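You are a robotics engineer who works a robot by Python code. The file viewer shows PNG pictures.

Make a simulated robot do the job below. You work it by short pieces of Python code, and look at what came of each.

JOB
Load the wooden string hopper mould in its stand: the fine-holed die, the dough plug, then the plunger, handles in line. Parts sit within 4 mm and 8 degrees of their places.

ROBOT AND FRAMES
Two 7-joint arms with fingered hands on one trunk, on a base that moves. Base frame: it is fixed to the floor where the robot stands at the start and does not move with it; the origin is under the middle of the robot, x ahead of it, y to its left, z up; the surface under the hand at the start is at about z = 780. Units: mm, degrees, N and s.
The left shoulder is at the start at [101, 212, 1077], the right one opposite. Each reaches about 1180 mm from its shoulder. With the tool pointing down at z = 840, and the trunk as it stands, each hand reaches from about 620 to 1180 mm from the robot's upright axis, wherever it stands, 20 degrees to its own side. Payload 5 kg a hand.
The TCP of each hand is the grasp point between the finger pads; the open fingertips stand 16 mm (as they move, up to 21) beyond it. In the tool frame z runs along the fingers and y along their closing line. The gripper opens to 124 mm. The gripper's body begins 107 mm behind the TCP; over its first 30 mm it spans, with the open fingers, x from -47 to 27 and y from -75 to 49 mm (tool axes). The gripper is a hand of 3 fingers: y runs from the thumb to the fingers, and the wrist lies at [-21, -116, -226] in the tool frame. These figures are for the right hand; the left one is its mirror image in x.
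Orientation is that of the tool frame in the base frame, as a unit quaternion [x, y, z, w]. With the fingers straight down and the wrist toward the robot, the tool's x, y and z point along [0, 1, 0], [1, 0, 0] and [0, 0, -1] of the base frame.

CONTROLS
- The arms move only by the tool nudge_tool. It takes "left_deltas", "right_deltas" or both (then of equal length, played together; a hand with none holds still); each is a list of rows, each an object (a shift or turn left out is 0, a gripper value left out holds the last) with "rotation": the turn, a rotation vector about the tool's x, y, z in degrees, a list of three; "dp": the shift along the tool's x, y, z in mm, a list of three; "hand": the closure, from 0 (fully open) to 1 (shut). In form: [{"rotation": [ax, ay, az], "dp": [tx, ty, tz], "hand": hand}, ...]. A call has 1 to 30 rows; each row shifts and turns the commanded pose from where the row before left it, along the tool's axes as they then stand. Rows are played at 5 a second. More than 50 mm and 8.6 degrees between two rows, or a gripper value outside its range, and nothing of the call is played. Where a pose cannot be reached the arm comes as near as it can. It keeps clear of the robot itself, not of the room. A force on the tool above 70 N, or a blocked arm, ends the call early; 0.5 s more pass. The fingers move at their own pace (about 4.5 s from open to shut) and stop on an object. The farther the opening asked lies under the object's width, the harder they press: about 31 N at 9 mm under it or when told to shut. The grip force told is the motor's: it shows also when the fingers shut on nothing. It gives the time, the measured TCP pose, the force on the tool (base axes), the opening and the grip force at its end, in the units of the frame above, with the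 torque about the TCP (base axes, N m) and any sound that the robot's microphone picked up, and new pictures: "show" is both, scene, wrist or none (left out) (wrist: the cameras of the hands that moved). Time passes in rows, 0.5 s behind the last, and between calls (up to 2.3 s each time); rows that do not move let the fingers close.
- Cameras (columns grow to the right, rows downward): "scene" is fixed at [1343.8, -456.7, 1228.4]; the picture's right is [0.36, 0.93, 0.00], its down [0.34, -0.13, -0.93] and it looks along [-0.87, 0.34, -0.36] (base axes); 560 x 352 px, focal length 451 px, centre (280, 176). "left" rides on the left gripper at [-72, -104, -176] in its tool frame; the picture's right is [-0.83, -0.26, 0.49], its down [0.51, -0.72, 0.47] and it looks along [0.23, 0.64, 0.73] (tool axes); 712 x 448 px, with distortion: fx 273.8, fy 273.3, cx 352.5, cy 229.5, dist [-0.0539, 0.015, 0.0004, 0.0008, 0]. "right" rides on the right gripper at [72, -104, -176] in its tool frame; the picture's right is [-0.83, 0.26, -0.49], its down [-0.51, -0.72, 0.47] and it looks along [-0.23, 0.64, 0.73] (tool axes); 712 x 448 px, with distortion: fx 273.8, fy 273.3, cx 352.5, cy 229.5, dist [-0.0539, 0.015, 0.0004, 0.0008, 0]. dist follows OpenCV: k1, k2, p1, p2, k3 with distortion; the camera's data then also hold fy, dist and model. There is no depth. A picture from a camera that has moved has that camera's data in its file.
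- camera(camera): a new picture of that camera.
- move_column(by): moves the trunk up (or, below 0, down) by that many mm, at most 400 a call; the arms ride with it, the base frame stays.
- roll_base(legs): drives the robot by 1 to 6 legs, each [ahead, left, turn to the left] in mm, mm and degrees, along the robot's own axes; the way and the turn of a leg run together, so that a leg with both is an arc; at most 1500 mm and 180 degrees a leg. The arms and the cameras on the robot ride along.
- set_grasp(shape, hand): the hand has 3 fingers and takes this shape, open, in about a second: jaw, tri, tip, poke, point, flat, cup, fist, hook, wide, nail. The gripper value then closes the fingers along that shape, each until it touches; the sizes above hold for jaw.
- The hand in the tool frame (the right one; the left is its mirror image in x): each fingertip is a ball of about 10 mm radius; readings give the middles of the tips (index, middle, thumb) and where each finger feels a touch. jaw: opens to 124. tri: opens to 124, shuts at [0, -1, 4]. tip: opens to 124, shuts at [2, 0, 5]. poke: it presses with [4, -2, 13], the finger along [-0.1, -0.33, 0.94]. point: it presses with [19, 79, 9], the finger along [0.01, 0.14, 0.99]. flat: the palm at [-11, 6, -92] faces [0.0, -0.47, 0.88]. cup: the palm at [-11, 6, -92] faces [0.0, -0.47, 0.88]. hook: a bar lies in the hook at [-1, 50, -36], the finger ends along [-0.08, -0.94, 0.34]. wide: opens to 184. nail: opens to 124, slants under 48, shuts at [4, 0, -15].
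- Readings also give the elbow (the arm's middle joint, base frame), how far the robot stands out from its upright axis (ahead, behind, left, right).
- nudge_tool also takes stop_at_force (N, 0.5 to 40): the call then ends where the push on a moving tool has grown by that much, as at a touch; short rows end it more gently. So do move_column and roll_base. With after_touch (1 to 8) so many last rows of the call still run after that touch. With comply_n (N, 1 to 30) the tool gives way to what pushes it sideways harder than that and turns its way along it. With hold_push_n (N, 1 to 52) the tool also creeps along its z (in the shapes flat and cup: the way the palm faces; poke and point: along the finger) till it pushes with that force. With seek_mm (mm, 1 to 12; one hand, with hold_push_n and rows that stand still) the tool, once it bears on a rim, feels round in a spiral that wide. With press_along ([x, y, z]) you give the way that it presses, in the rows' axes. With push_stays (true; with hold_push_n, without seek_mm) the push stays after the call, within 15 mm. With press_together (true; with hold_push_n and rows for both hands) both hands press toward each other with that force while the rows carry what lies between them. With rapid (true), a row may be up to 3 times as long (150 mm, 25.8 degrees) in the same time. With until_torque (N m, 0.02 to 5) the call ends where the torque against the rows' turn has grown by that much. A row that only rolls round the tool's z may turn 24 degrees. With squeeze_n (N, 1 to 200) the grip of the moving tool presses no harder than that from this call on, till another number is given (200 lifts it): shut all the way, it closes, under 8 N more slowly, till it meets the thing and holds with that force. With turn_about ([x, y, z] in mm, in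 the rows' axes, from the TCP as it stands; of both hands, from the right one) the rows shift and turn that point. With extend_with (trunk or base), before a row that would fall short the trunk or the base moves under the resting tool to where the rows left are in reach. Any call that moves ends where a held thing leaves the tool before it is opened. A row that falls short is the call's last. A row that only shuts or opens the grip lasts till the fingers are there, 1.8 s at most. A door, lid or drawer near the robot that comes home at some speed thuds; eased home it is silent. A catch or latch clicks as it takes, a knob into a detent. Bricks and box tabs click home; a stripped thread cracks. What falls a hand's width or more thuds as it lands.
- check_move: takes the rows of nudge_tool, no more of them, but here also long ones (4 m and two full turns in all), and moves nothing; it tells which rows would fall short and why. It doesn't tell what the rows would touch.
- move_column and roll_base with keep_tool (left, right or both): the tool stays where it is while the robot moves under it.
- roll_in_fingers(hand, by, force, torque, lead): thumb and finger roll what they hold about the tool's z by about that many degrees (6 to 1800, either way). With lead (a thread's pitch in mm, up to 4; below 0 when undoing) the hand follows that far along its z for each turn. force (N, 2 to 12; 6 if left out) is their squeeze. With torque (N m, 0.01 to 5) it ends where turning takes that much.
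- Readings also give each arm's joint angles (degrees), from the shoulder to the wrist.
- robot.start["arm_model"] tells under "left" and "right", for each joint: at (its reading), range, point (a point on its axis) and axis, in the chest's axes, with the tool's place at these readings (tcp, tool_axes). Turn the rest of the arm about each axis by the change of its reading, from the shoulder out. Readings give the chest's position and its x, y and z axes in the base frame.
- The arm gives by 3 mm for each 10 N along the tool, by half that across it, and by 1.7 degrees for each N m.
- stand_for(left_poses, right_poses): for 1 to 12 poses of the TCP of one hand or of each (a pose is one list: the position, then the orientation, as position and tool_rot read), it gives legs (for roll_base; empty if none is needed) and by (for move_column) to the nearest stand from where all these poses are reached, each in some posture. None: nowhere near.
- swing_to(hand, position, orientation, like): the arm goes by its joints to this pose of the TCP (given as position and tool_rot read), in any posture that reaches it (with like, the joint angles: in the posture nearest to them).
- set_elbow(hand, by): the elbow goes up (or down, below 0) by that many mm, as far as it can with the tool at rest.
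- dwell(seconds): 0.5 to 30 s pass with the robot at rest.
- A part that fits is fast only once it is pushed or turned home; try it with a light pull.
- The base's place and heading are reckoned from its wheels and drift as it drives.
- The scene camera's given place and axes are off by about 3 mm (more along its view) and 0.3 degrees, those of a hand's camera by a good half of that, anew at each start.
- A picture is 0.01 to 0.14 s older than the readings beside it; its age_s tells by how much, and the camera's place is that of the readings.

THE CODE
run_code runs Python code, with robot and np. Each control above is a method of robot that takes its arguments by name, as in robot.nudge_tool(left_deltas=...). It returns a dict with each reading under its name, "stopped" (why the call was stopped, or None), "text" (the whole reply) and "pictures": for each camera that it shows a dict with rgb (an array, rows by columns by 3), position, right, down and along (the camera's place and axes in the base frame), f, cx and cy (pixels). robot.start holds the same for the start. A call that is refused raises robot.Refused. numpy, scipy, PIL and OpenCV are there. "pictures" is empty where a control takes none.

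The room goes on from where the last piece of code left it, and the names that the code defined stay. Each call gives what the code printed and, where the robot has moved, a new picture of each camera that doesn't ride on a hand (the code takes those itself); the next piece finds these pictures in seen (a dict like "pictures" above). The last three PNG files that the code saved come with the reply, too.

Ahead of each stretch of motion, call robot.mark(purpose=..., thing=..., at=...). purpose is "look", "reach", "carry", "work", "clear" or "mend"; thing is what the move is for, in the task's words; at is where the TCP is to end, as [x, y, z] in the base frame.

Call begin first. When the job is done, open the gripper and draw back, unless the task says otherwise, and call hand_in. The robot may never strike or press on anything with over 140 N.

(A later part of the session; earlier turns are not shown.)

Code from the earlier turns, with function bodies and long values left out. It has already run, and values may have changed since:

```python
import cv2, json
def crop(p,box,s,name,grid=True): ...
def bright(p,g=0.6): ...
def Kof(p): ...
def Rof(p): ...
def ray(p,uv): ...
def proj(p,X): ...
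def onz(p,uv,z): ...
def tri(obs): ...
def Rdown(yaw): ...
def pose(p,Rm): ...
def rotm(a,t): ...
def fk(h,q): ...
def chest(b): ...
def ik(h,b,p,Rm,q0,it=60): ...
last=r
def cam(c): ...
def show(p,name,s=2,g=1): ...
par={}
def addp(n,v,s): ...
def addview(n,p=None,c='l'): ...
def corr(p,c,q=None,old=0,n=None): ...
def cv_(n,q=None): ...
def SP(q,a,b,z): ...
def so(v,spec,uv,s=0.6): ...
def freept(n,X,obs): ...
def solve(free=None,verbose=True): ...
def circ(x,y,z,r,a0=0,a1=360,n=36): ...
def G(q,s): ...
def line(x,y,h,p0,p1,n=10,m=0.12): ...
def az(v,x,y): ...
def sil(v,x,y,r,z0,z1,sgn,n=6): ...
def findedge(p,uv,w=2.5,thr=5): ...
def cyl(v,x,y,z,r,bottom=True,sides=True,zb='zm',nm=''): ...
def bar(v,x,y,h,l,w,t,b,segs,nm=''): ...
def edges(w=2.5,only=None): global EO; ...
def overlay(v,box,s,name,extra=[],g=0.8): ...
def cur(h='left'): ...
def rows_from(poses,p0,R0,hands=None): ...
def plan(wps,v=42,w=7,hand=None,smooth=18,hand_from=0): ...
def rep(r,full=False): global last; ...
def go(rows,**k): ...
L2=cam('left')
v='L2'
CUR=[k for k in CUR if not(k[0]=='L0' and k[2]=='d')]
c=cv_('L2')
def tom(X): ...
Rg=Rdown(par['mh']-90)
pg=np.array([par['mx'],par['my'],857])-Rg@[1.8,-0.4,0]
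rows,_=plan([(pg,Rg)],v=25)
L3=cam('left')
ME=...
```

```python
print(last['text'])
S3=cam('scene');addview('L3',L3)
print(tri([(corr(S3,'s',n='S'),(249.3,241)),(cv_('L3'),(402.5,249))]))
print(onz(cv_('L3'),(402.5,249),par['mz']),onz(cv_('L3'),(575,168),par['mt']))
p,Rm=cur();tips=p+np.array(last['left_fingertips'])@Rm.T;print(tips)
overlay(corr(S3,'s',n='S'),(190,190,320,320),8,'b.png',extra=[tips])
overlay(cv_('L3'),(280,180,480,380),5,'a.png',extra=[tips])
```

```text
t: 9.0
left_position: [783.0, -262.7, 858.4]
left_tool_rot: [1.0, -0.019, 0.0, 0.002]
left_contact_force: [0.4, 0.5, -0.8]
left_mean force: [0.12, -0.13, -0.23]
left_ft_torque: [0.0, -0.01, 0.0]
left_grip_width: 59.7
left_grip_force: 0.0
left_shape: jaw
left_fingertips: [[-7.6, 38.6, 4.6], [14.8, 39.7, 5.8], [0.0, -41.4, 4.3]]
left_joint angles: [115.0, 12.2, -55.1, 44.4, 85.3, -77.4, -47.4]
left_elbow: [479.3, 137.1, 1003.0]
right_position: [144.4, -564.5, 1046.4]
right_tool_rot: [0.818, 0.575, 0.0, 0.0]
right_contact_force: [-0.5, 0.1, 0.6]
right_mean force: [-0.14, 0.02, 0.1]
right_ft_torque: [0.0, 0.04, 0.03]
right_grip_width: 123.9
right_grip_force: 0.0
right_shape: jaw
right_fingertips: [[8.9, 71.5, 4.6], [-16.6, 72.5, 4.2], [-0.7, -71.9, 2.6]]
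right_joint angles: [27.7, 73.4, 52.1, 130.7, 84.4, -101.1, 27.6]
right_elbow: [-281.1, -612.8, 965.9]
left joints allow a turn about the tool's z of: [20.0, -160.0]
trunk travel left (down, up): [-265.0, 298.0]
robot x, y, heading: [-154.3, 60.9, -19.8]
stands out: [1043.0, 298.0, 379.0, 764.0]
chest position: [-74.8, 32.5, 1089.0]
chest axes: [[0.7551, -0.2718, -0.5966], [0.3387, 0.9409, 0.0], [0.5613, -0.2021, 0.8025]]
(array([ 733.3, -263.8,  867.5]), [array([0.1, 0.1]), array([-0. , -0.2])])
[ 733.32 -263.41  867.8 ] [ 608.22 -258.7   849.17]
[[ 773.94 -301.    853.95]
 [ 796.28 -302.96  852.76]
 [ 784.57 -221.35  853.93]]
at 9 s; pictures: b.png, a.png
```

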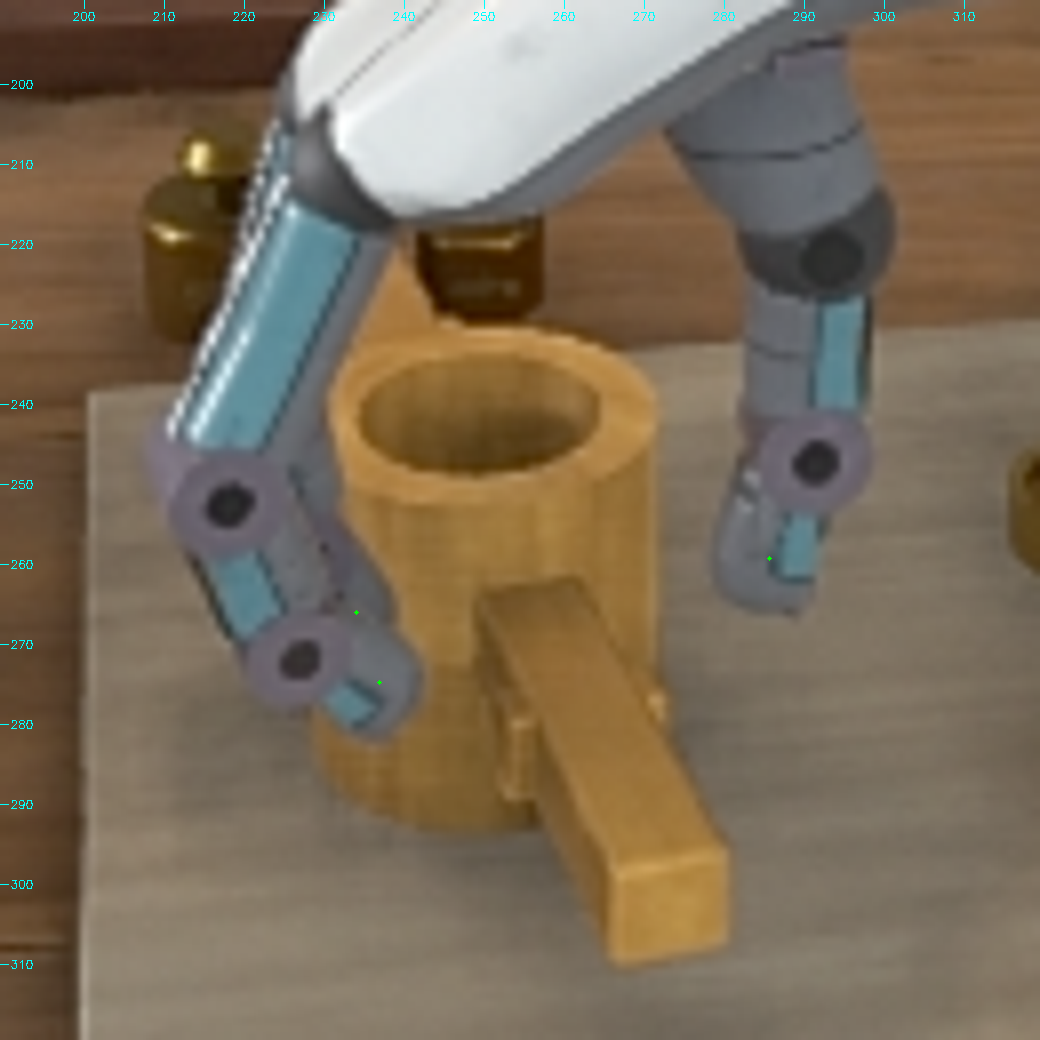

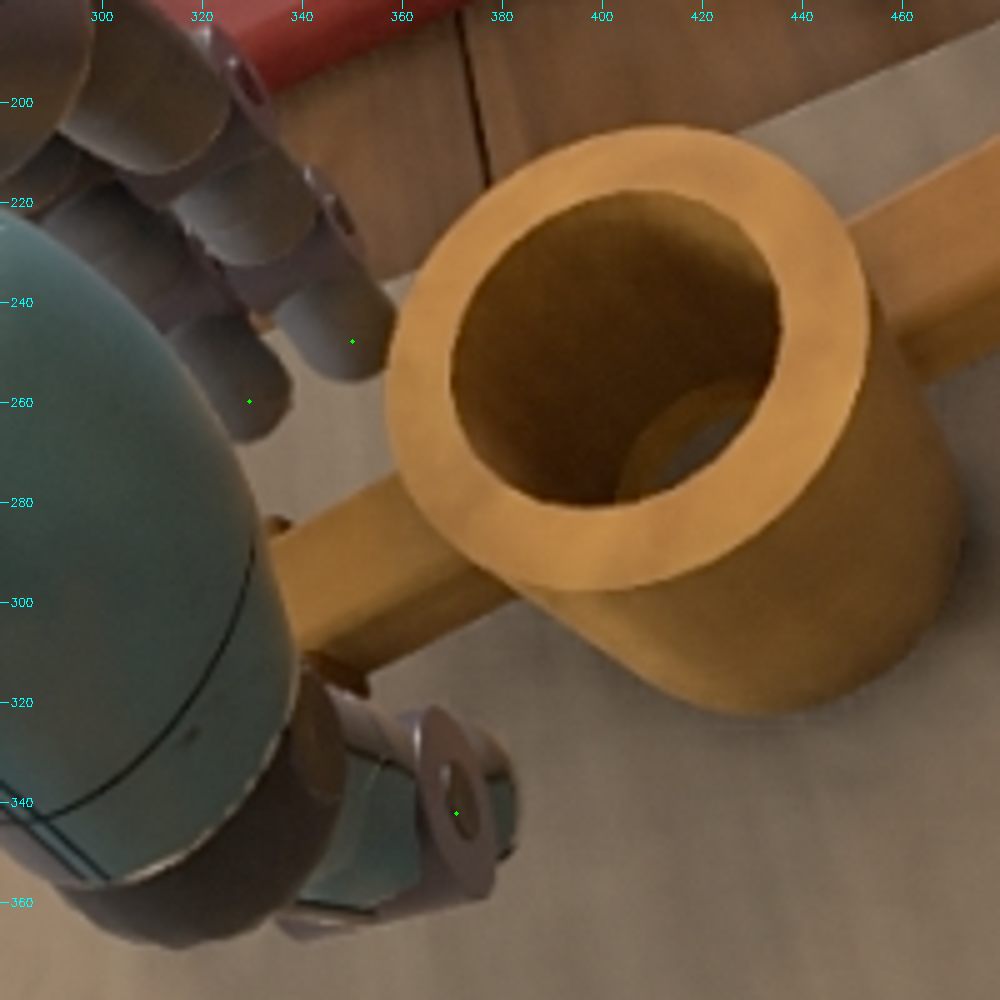

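```python
for k,v in dict(m2x=733.3,m2y=-263.5,m2h=-2.2).items():addp(k,v,20)
v='L3'
CUR.append((v,circ('m2x','m2y','mz','mri'),'m'));CUR.append((v,circ('m2x','m2y','mz','mro'),'m'));CUR.append((v,circ('m2x','m2y','zm','mro',40,150,14),'m'))
CUR.append((v,line('m2x','m2y','m2h',(-82,'-mw','mt'),('-ml','-mw','mt')),'m'));CUR.append((v,line('m2x','m2y','m2h',(-82,'mw','mb'),('-ml','mw','mb')),'m'));CUR.append((v,line('m2x','m2y','m2h',('-ml','-mw','mt'),('-ml','mw','mt'),5,.25),'m'))
CUR.append((v,line('m2x','m2y','m2h',(48,'-mw','mt'),(66,'-mw','mt')),'m'));CUR.append((v,line('m2x','m2y','m2h',(40,'mw','mb'),(64,'mw','mb')),'m'))
CUR.append((v,circ('dx','dy','zm','dr',-140,-50,10),'d'))
edges(3,['L3']);solve()
robot.mark(purpose='mend',thing='string hopper mould',at=[par['m2x']-2,par['m2y'],857])
Rg=Rdown(par['m2h']-90)
pg=np.array([par['m2x'],par['m2y'],857])-Rg@[2.2,-0.8,0]
rows,_=plan([(pg,Rg)],v=20)
go([{'hand':0.27}]+rows)
L4=cam('left')
ME2=[circ('m2x','m2y','mz','mri'),circ('m2x','m2y','mz','mro'),line('m2x','m2y','m2h',('-ml','mw','mt'),('ml','mw','mt'),30,0),line('m2x','m2y','m2h',('-ml','-mw','mt'),('ml','-mw','mt'),30,0)]
overlay(corr(L4,'l'),(280,130,600,428),4,'a.png',extra=ME2)
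```

```text
rms 0.58 st0=14.83(2.3) sr0=-0.17(0.1) st1=-3.20(1.9) sr1=-0.47(0.1) st2=1.76(1.9) sr2=0.08(0.1) lt0=0.00(0.9) lr0=-0.05(0.1) lt1=-0.31(1.0) lr1=0.09(0.1) lt2=1.70(1.3) lr2=-0.02(0.1) rt0=-0.97(1.3) rr0=-0.13(0.1) rt1=-0.71(1.2) rr1=0.02(0.1) rt2=-0.74(1.3) rr2=-0.04(0.1) ox=0.45(1.2) oy=2.45(1.5) oh=0.27(0.1) sx=276.96(0.8) sy=-292.44(0.9) sh=76.00(0.3) A=114.06(0.6) B=79.08(0.6) zb=803.94(1.9) ai=80.62(0.5) ao=101.75(0.5) wb=39.14(0.4) zs=864.88(1.8) wt=29.61(0.4) zt=886.56(1.7) nt=14.87(0.4) nb=12.64(0.8) zn=863.89(2.4) ztab=781.00(2.3) mc1_0=948.90(2.3) mc1_1=-393.79(1.7) mc1_2=790.94(2.5) mc2_0=560.54(1.1) mc2_1=-313.20(1.2) mc2_2=789.27(2.5) mx=785.41(0.8) my=-263.87(0.9) mz=867.85(1.5) mh=-2.19(0.1) mro=35.87(0.1) mri=24.59(0.1) ml=126.58(0.4) mw=10.08(0.2) mt=849.12(1.6) mb=828.39(1.6) dx=712.06(0.9) dy=-108.22(0.9) dz=803.73(1.7) dr=24.11(0.2) ux=844.95(1.0) uy=-149.93(1.1) uz=822.96(1.6) ur=22.85(0.1) px=788.13(1.0) py=-34.30(1.1) ph=-10.22(0.2) pl=127.80(0.4) pw=10.68(0.2) pt=880.65(1.6) pb=861.21(1.6) pr=23.67(0.2) zm=793.10(1.6) m2x=734.05(0.9) m2y=-265.05(0.9) m2h=-2.56(0.2)
t 11.2 stopped None pos [ 732.6 -266.5  857.7] yaw -92.06 z [0.0001, 0.006, -1.0] F [1.0, -0.4, 0.3] T [0.01, 0.04, 0.0] w 90.3 gf 0.0 
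 tips [[-7.3, 55.7, 5.2], [14.9, 55.6, 5.0], [0.1, -56.1, 3.9]] q [111.8, 16.9, -56.7, 59.3, 84.4, -76.7, -37.6] el [480.8, 176.2, 977.2]
  | left joints allow a turn about the tool's z of: [40.0, -180.0]
at 11 s; pictures: scene, a.png
```

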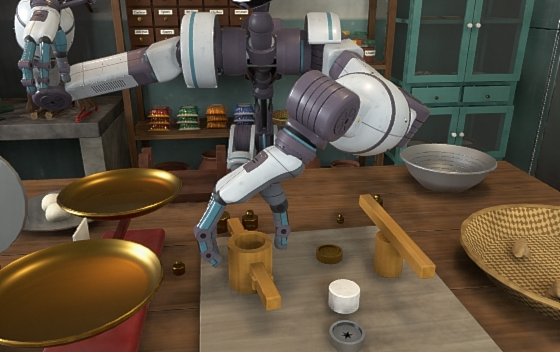

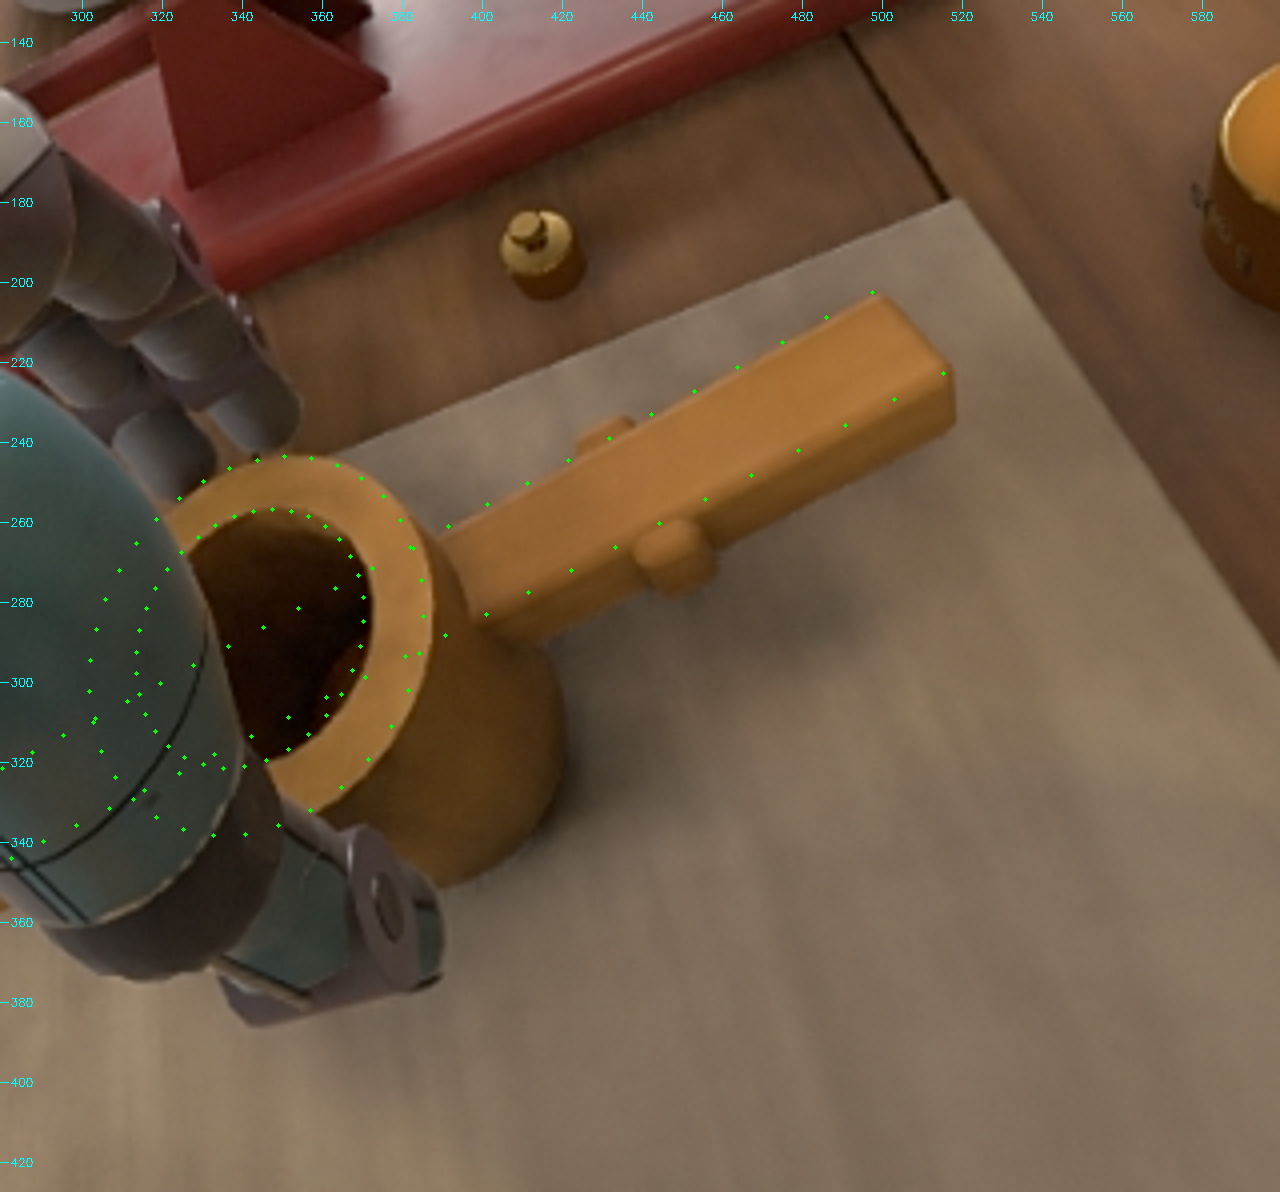

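```python
robot.mark(purpose='reach',thing='string hopper mould',at=[732,-266,857])
go([{'hand':0.47},{},{}],squeeze_n=10)
L5=cam('left')
overlay(corr(L5,'l'),(280,130,600,428),4,'a.png',extra=ME2)
```

```text
t 13.0 stopped None pos [ 732.8 -266.7  857.5] yaw -92.06 z [-0.0019, 0.006, -1.0] F [-0.5, -1.7, -0.1] T [0.0, -0.02, 0.01] w 66.4 gf 2.5 
 tips [[-8.7, 43.0, 5.0], [14.8, 43.2, 4.7], [0.2, -43.0, 4.4]] q [111.8, 16.8, -56.7, 59.1, 84.4, -76.8, -37.7] el [478.3, 173.6, 979.0]
  | left_mean force: [-0.03, 0.07, 0.15]
  | left_touch: [[-6.8, 36.1, 5.5], [13.6, 35.5, 5.1], [1.8, -34.6, 4.3]]
  | right_mean force: [-0.05, -0.02, -0.02]
  | left joints allow a turn about the tool's z of: [40.0, -180.0]
at 13 s; pictures: scene, a.png
```

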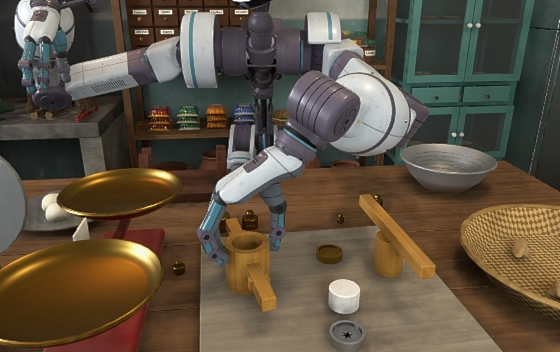

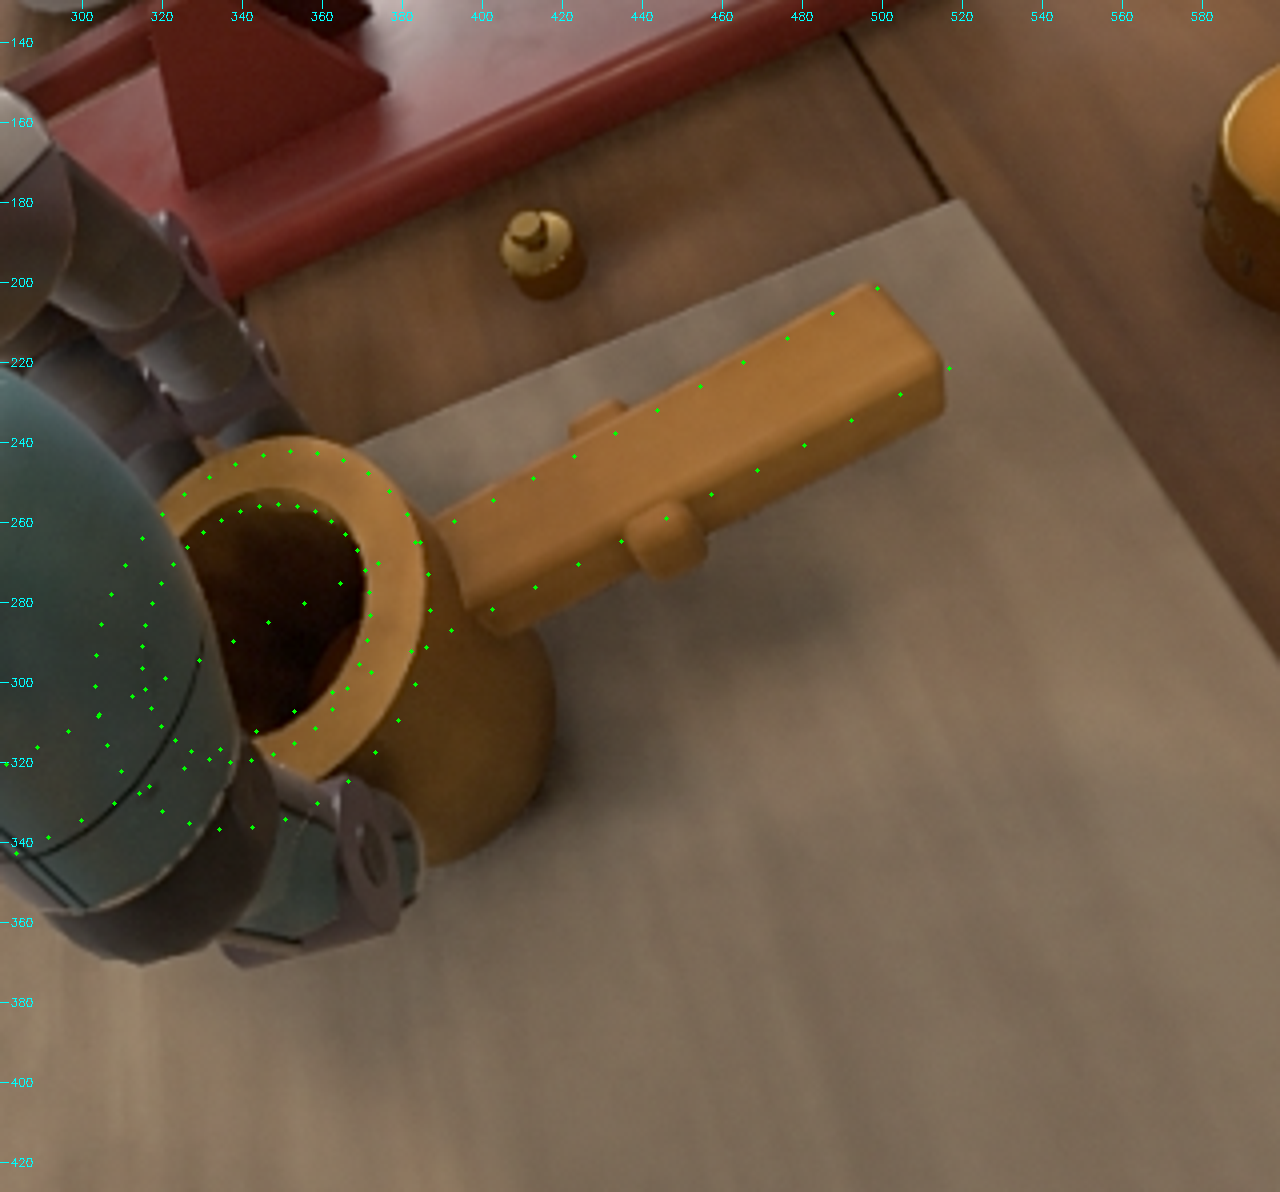

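```python
go([{'hand':0.58},{},{}],squeeze_n=18)
Rs=Rdown(par['sh']-90)
pS=np.array([par['sx'],par['sy'],935])-Rs@[3.3,1.5,0]
p0,_=cur()
rows,poses=plan([(p0+[-5,3,95],Rdown(-92)),((620,-235,985),Rdown(-80)),((420,-230,985),Rdown(-40)),(pS+[10,3,35],Rs),(pS,Rs)],v=36,w=6)
print(len(rows),robot.check_move(left_deltas=rows)['text'])
for p,Rm in poses: print(p.round(),(p+Rm@[-125,0,30]).round(),(p+Rm@[130,0,30]).round())
L5=cam('left')
overlay(corr(L5,'l'),(280,130,600,428),4,'a.png',extra=ME2)
```

```text
t 14.0 stopped None pos [ 732.8 -266.6  857.3] yaw -92.06 z [-0.0019, 0.006, -1.0] F [-0.2, -1.5, -0.4] T [-0.01, 0.0, -0.03] w 63.1 gf 17.7 
 tips [[-8.7, 42.8, 5.7], [15.7, 41.5, 5.5], [0.8, -42.0, 4.3]] q [111.8, 16.8, -56.7, 59.1, 84.5, -76.8, -37.7] el [478.3, 174.5, 977.1]
  | left_mean force: [-0.21, -0.16, 0.22]
  | left_touch: [[-7.4, 35.6, 4.7], [14.4, 34.8, 5.0], [0.7, -34.2, 4.1]]
  | right_mean force: [0.09, 0.06, 0.1]
  | left joints allow a turn about the tool's z of: [40.0, -180.0]
20 every row is in reach
left fingertips at the last pose, as now bent (base frame): [[312.0, -312.0, 928.0], [318.0, -288.0, 928.0], [233.0, -283.0, 929.0]]
[ 732. -266.  869.] [ 607. -262.  839.] [ 862. -271.  839.]
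[ 731. -265.  893.] [ 606. -261.  863.] [ 861. -270.  863.]
[ 728. -264.  928.] [ 603. -260.  898.] [ 858. -269.  898.]
[ 714. -260.  954.] [ 589. -259.  924.] [ 844. -261.  924.]
[ 683. -252.  966.] [ 559. -258.  936.] [ 813. -245.  936.]
[ 650. -243.  976.] [ 526. -258.  946.] [ 779. -228.  946.]
[ 618. -236.  983.] [ 495. -260.  953.] [ 745. -212.  953.]
[ 588. -234.  985.] [ 468. -270.  955.] [ 712. -197.  955.]
[ 558. -233.  985.] [ 442. -281.  955.] [ 678. -184.  955.]
[ 528. -233.  985.] [ 418. -292.  955.] [ 642. -171.  955.]
[ 498. -232.  985.] [ 395. -303.  955.] [ 605. -159.  955.]
[ 468. -231.  985.] [ 373. -312.  955.] [ 567. -147.  955.]
[ 438. -231.  985.] [ 352. -321.  955.] [ 528. -137.  955.]
[ 408. -236.  983.] [ 332. -335.  953.] [ 488. -134.  953.]
[ 377. -250.  980.] [ 311. -356.  950.] [ 446. -139.  950.]
[ 346. -264.  977.] [ 292. -377.  947.] [ 403. -147.  947.]
[ 315. -278.  973.] [ 273. -396.  943.] [ 359. -156.  943.]
[ 289. -290.  963.] [ 256. -411.  933.] [ 322. -165.  933.]
[ 278. -294.  946.] [ 248. -415.  916.] [ 310. -168.  916.]
[ 275. -295.  935.] [ 244. -417.  905.] [ 306. -169.  905.]
at 14 s; pictures: scene, a.png
```

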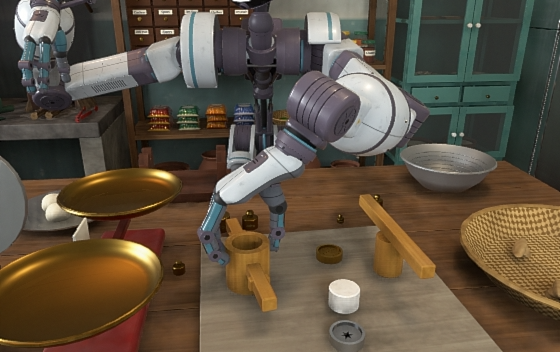

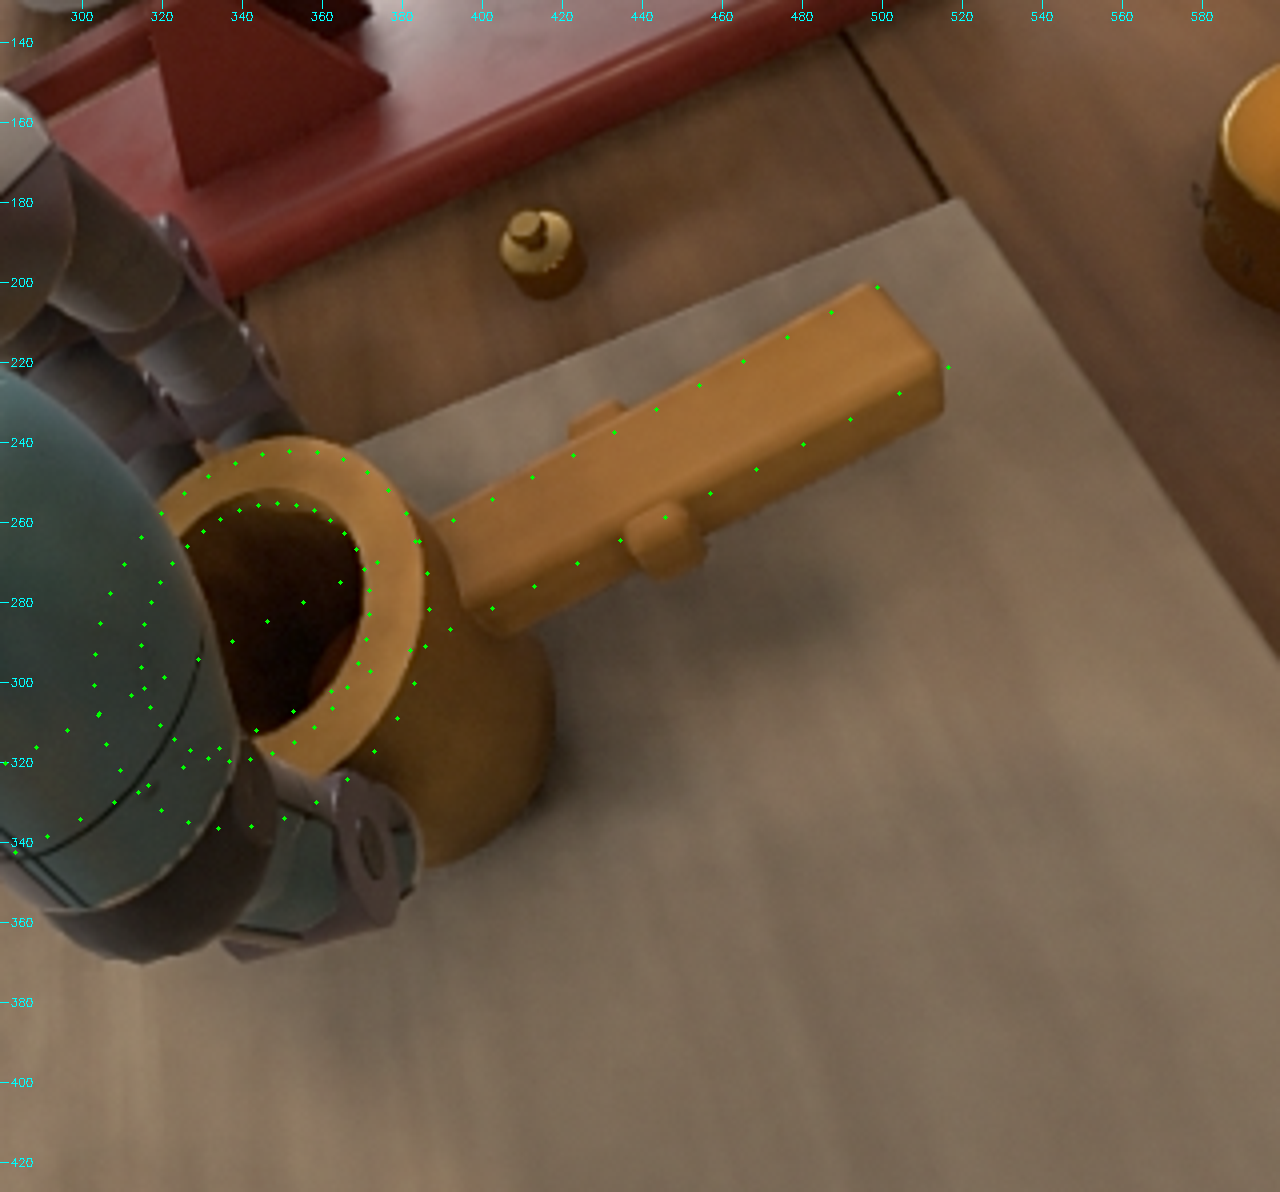

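```python
robot.mark(purpose='carry',thing='string hopper mould',at=[float(pS[0]),float(pS[1]),893])
go(rows)
L6,R6,S6=cam('left'),cam('right'),cam('scene');st6=last
show(L6,'a.png',g=0.7);crop(bright(R6,0.7),(0,60,230,320),5,'b.png');crop(bright(S6,0.7),(110,80,270,210),8,'c.png')
```

```text
t 18.5 stopped None pos [ 272.8 -293.5  933.4] yaw -14.79 z [0.0048, 0.0037, -1.0] F [0.8, -0.4, -2.4] T [0.0, -0.03, 0.01] w 63.1 gf 17.8 
 tips [[-8.7, 42.8, 5.7], [15.7, 41.5, 5.5], [0.8, -42.0, 4.3]] q [144.1, 6.7, -91.7, 123.4, 72.8, -100.3, 120.0] el [448.7, 91.1, 1222.2]
  | left_touch: [[-6.9, 34.9, 5.2], [14.4, 34.5, 5.2], [0.8, -35.8, 4.3]]
  | left joints allow a turn about the tool's z of: [280.0, -70.0]
at 18 s; pictures: scene, a.png, b.png, c.png
```

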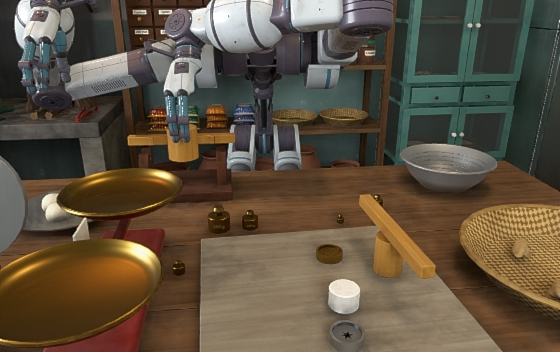

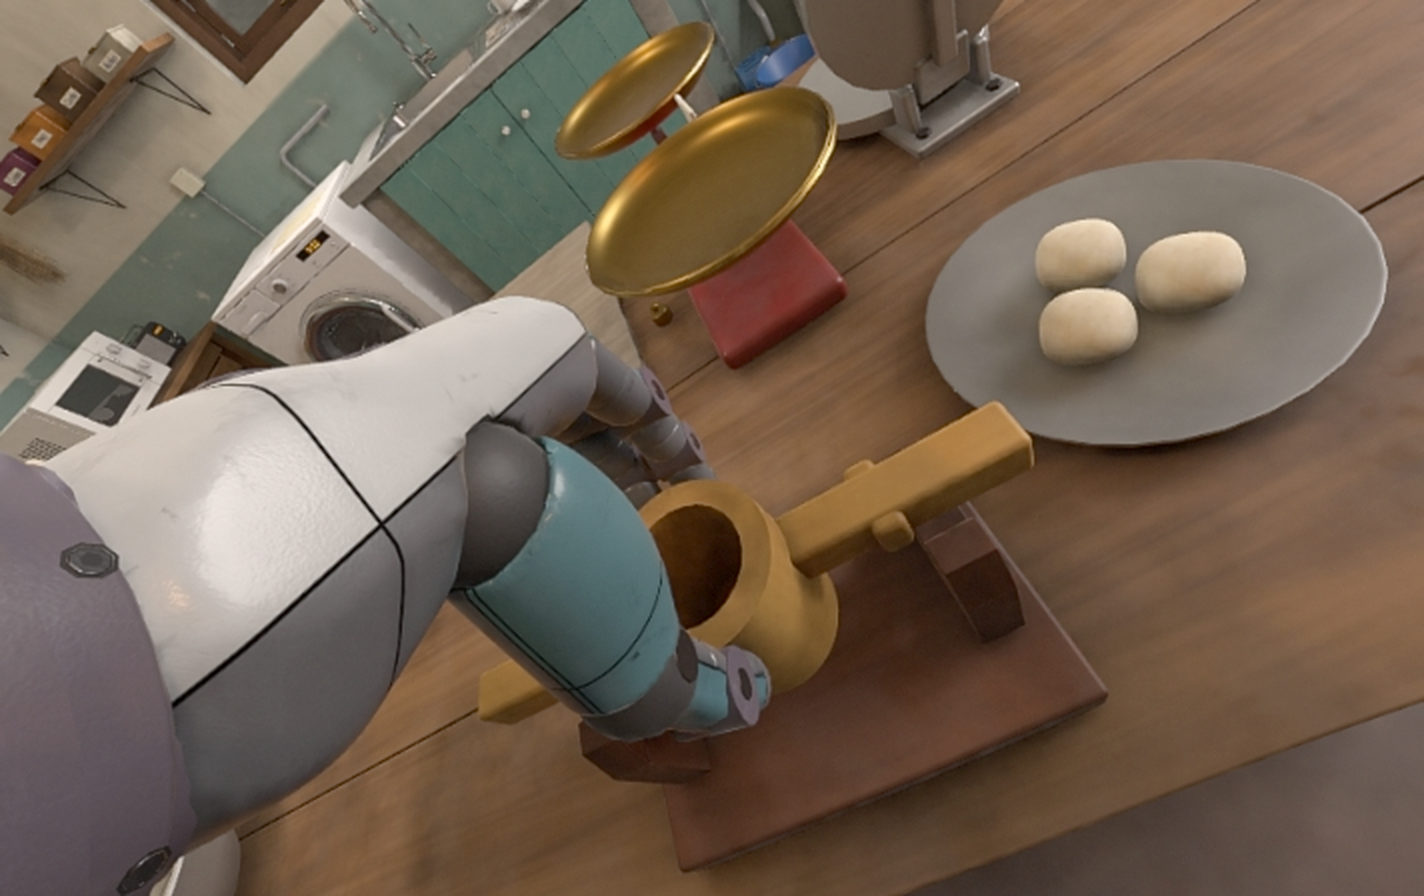

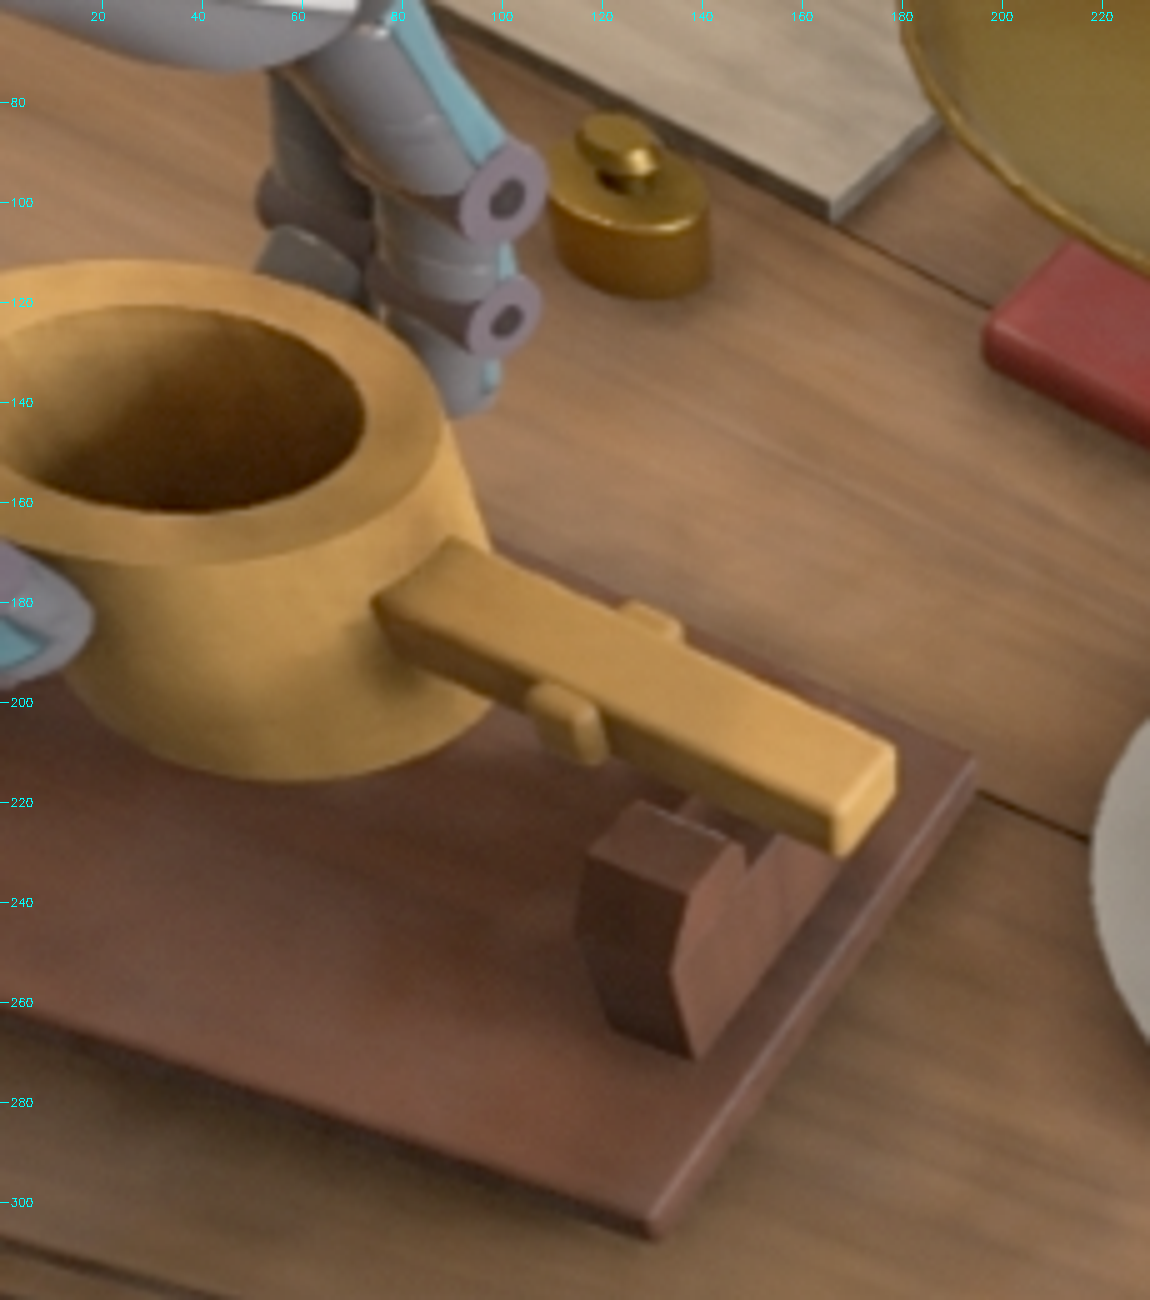

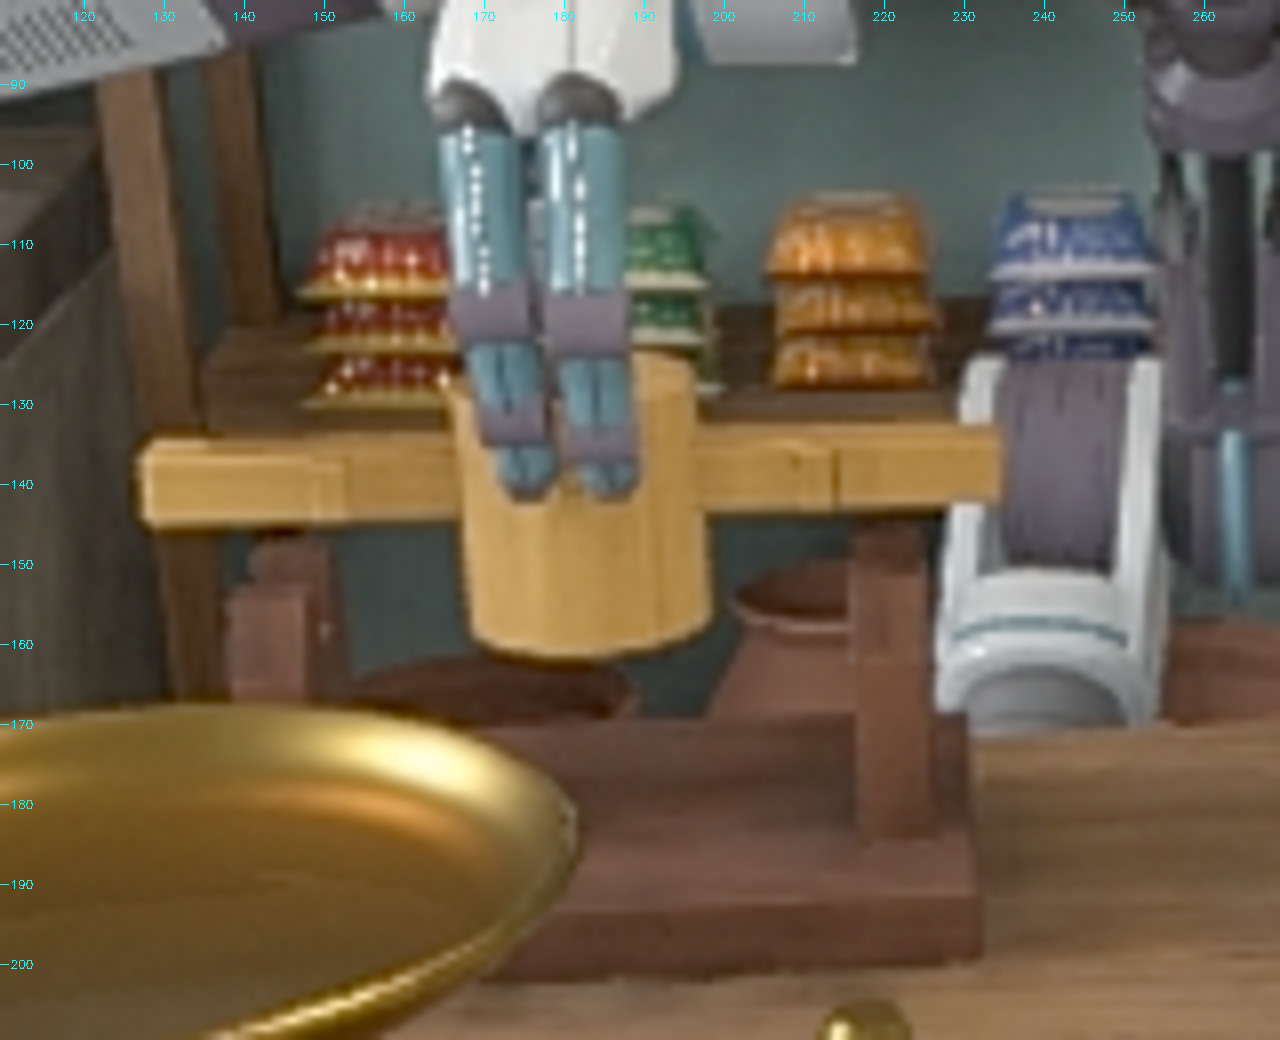

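```python
addview('L6',L6);addview('R6',R6,'r')
def sline(s0,s1,n=8,m=0.15,t0=None,t1=None):
    t=np.linspace(m if t0 is None else t0,1-m if t1 is None else t1,n)[:,None]
    def fn(q):
        a=SP(q,*s0.split());b=SP(q,*s1.split());return a+(b-a)*t
    return fn
for k,v in dict(hx=275,hy=-291,hz=944,hh=75.5).items():addp(k,v,20)
addp('ha',0,2);addp('hb',0,2)
def body(fn,pre):
    # fn gives points in the mould's frame (origin: top centre)
    def g(q):
        Rm=rotm([0,0,1],np.radians(q[pre+'h']))@cv2.Rodrigues(np.radians([q[pre+'a'],q[pre+'b'],0.]))[0]
        return fn(q)@Rm.T+[q[pre+'x'],q[pre+'y'],q[pre+'z']]
    return g
def mc(z,r,a0=0,a1=360,n=30,top='mz'):
    t=np.radians(np.linspace(a0,a1,n));return lambda q:np.c_[q[r]*np.cos(t),q[r]*np.sin(t),np.full(n,q[z]-q[top])]
def mline(p0,p1,n=8,m=.12,top='mz'):
    t=np.linspace(m,1-m,n)[:,None]
    def fn(q):
        a=np.array([G(q,s) for s in p0],float);b=np.array([G(q,s) for s in p1],float);return a+(b-a)*t-[0,0,q[top]]
    return fn
# mould frame: +x along handle to robot's left, +y toward the robot
for v,fs in [('L6',[mc('mz','mri',105,290),mc('mz','mro',215,290,10),mc('zm','mro',110,185,10),mline((112,'mw','mb'),('ml','mw','mb'),4),mline((112,'-mw','mt'),('ml','-mw','mt'),4),mline(('ml','-mw','mt'),('ml','mw','mt'),4,.25)]),
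             ('R6',[mc('mz','mri',70,340),mc('mz','mro',250,345,10),mc('zm','mro',90,190,12),mline((-40,'-mw','mt'),(-64,'-mw','mt'))])]:
    fs+=[mline((-82,'-mw','mt'),('-ml','-mw','mt')),mline((-82,'mw','mb'),('-ml','mw','mb')),mline(('-ml','-mw','mt' if v=='L6' else 'mb'),('-ml','mw','mt' if v=='L6' else 'mb'),5,.25)]
    for f in fs:CUR.append((v,body(f,'h'),'h'))
rs=[('-ai -wb zb','-ai -wb zs'),('-ai -wb zs','-ai -wt zt'),('-ao -wb zb','-ao -wb zs'),('-ao -wb zs','-ao -wt zt'),('-ai -wb zb','-ao -wb zb'),('-ai -wt zt','-ao -wt zt')]
for v in('R1','R6','L6'):
    for a,b in rs: CUR.append((v,sline(a,b,5,.2),'s'))
for v in('R1','R6'):CUR.append((v,sline('-ai -wt zt','-ai -nt zt',4,.2),'s'))
CUR.append(('R1',sline('-ai nt zt','-ao nt zt',5,.2),'s'));CUR.append(('R1',sline('-ai nb zn','-ao nb zn',5,.2),'s'));CUR.append(('R1',sline('A B zb','-A B zb',10,t0=.05,t1=.7),'s'))
CUR.append(('L6',sline('-A -B zb','-A B zb',10,t0=.05,t1=.75),'s'));CUR.append(('L6',sline('A -B zb','A B zb',6,t0=.03,t1=.25),'s'));CUR.append(('L6',sline('ai -wb zb','ai -wb zs',5),'s'))
CUR.pop();CUR.append(('L6',sline('ao -wb zb','ao -wb zs',5),'s'));CUR.append(('L6',sline('ao -wb zs','ao -wt zt',5),'s'))
overlay('L6',(230,180,570,448),4,'a.png',g=.6);overlay('R6',(0,90,230,320),5,'b.png',g=.6)
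```

```text
at 18 s; pictures: a.png, b.png
```

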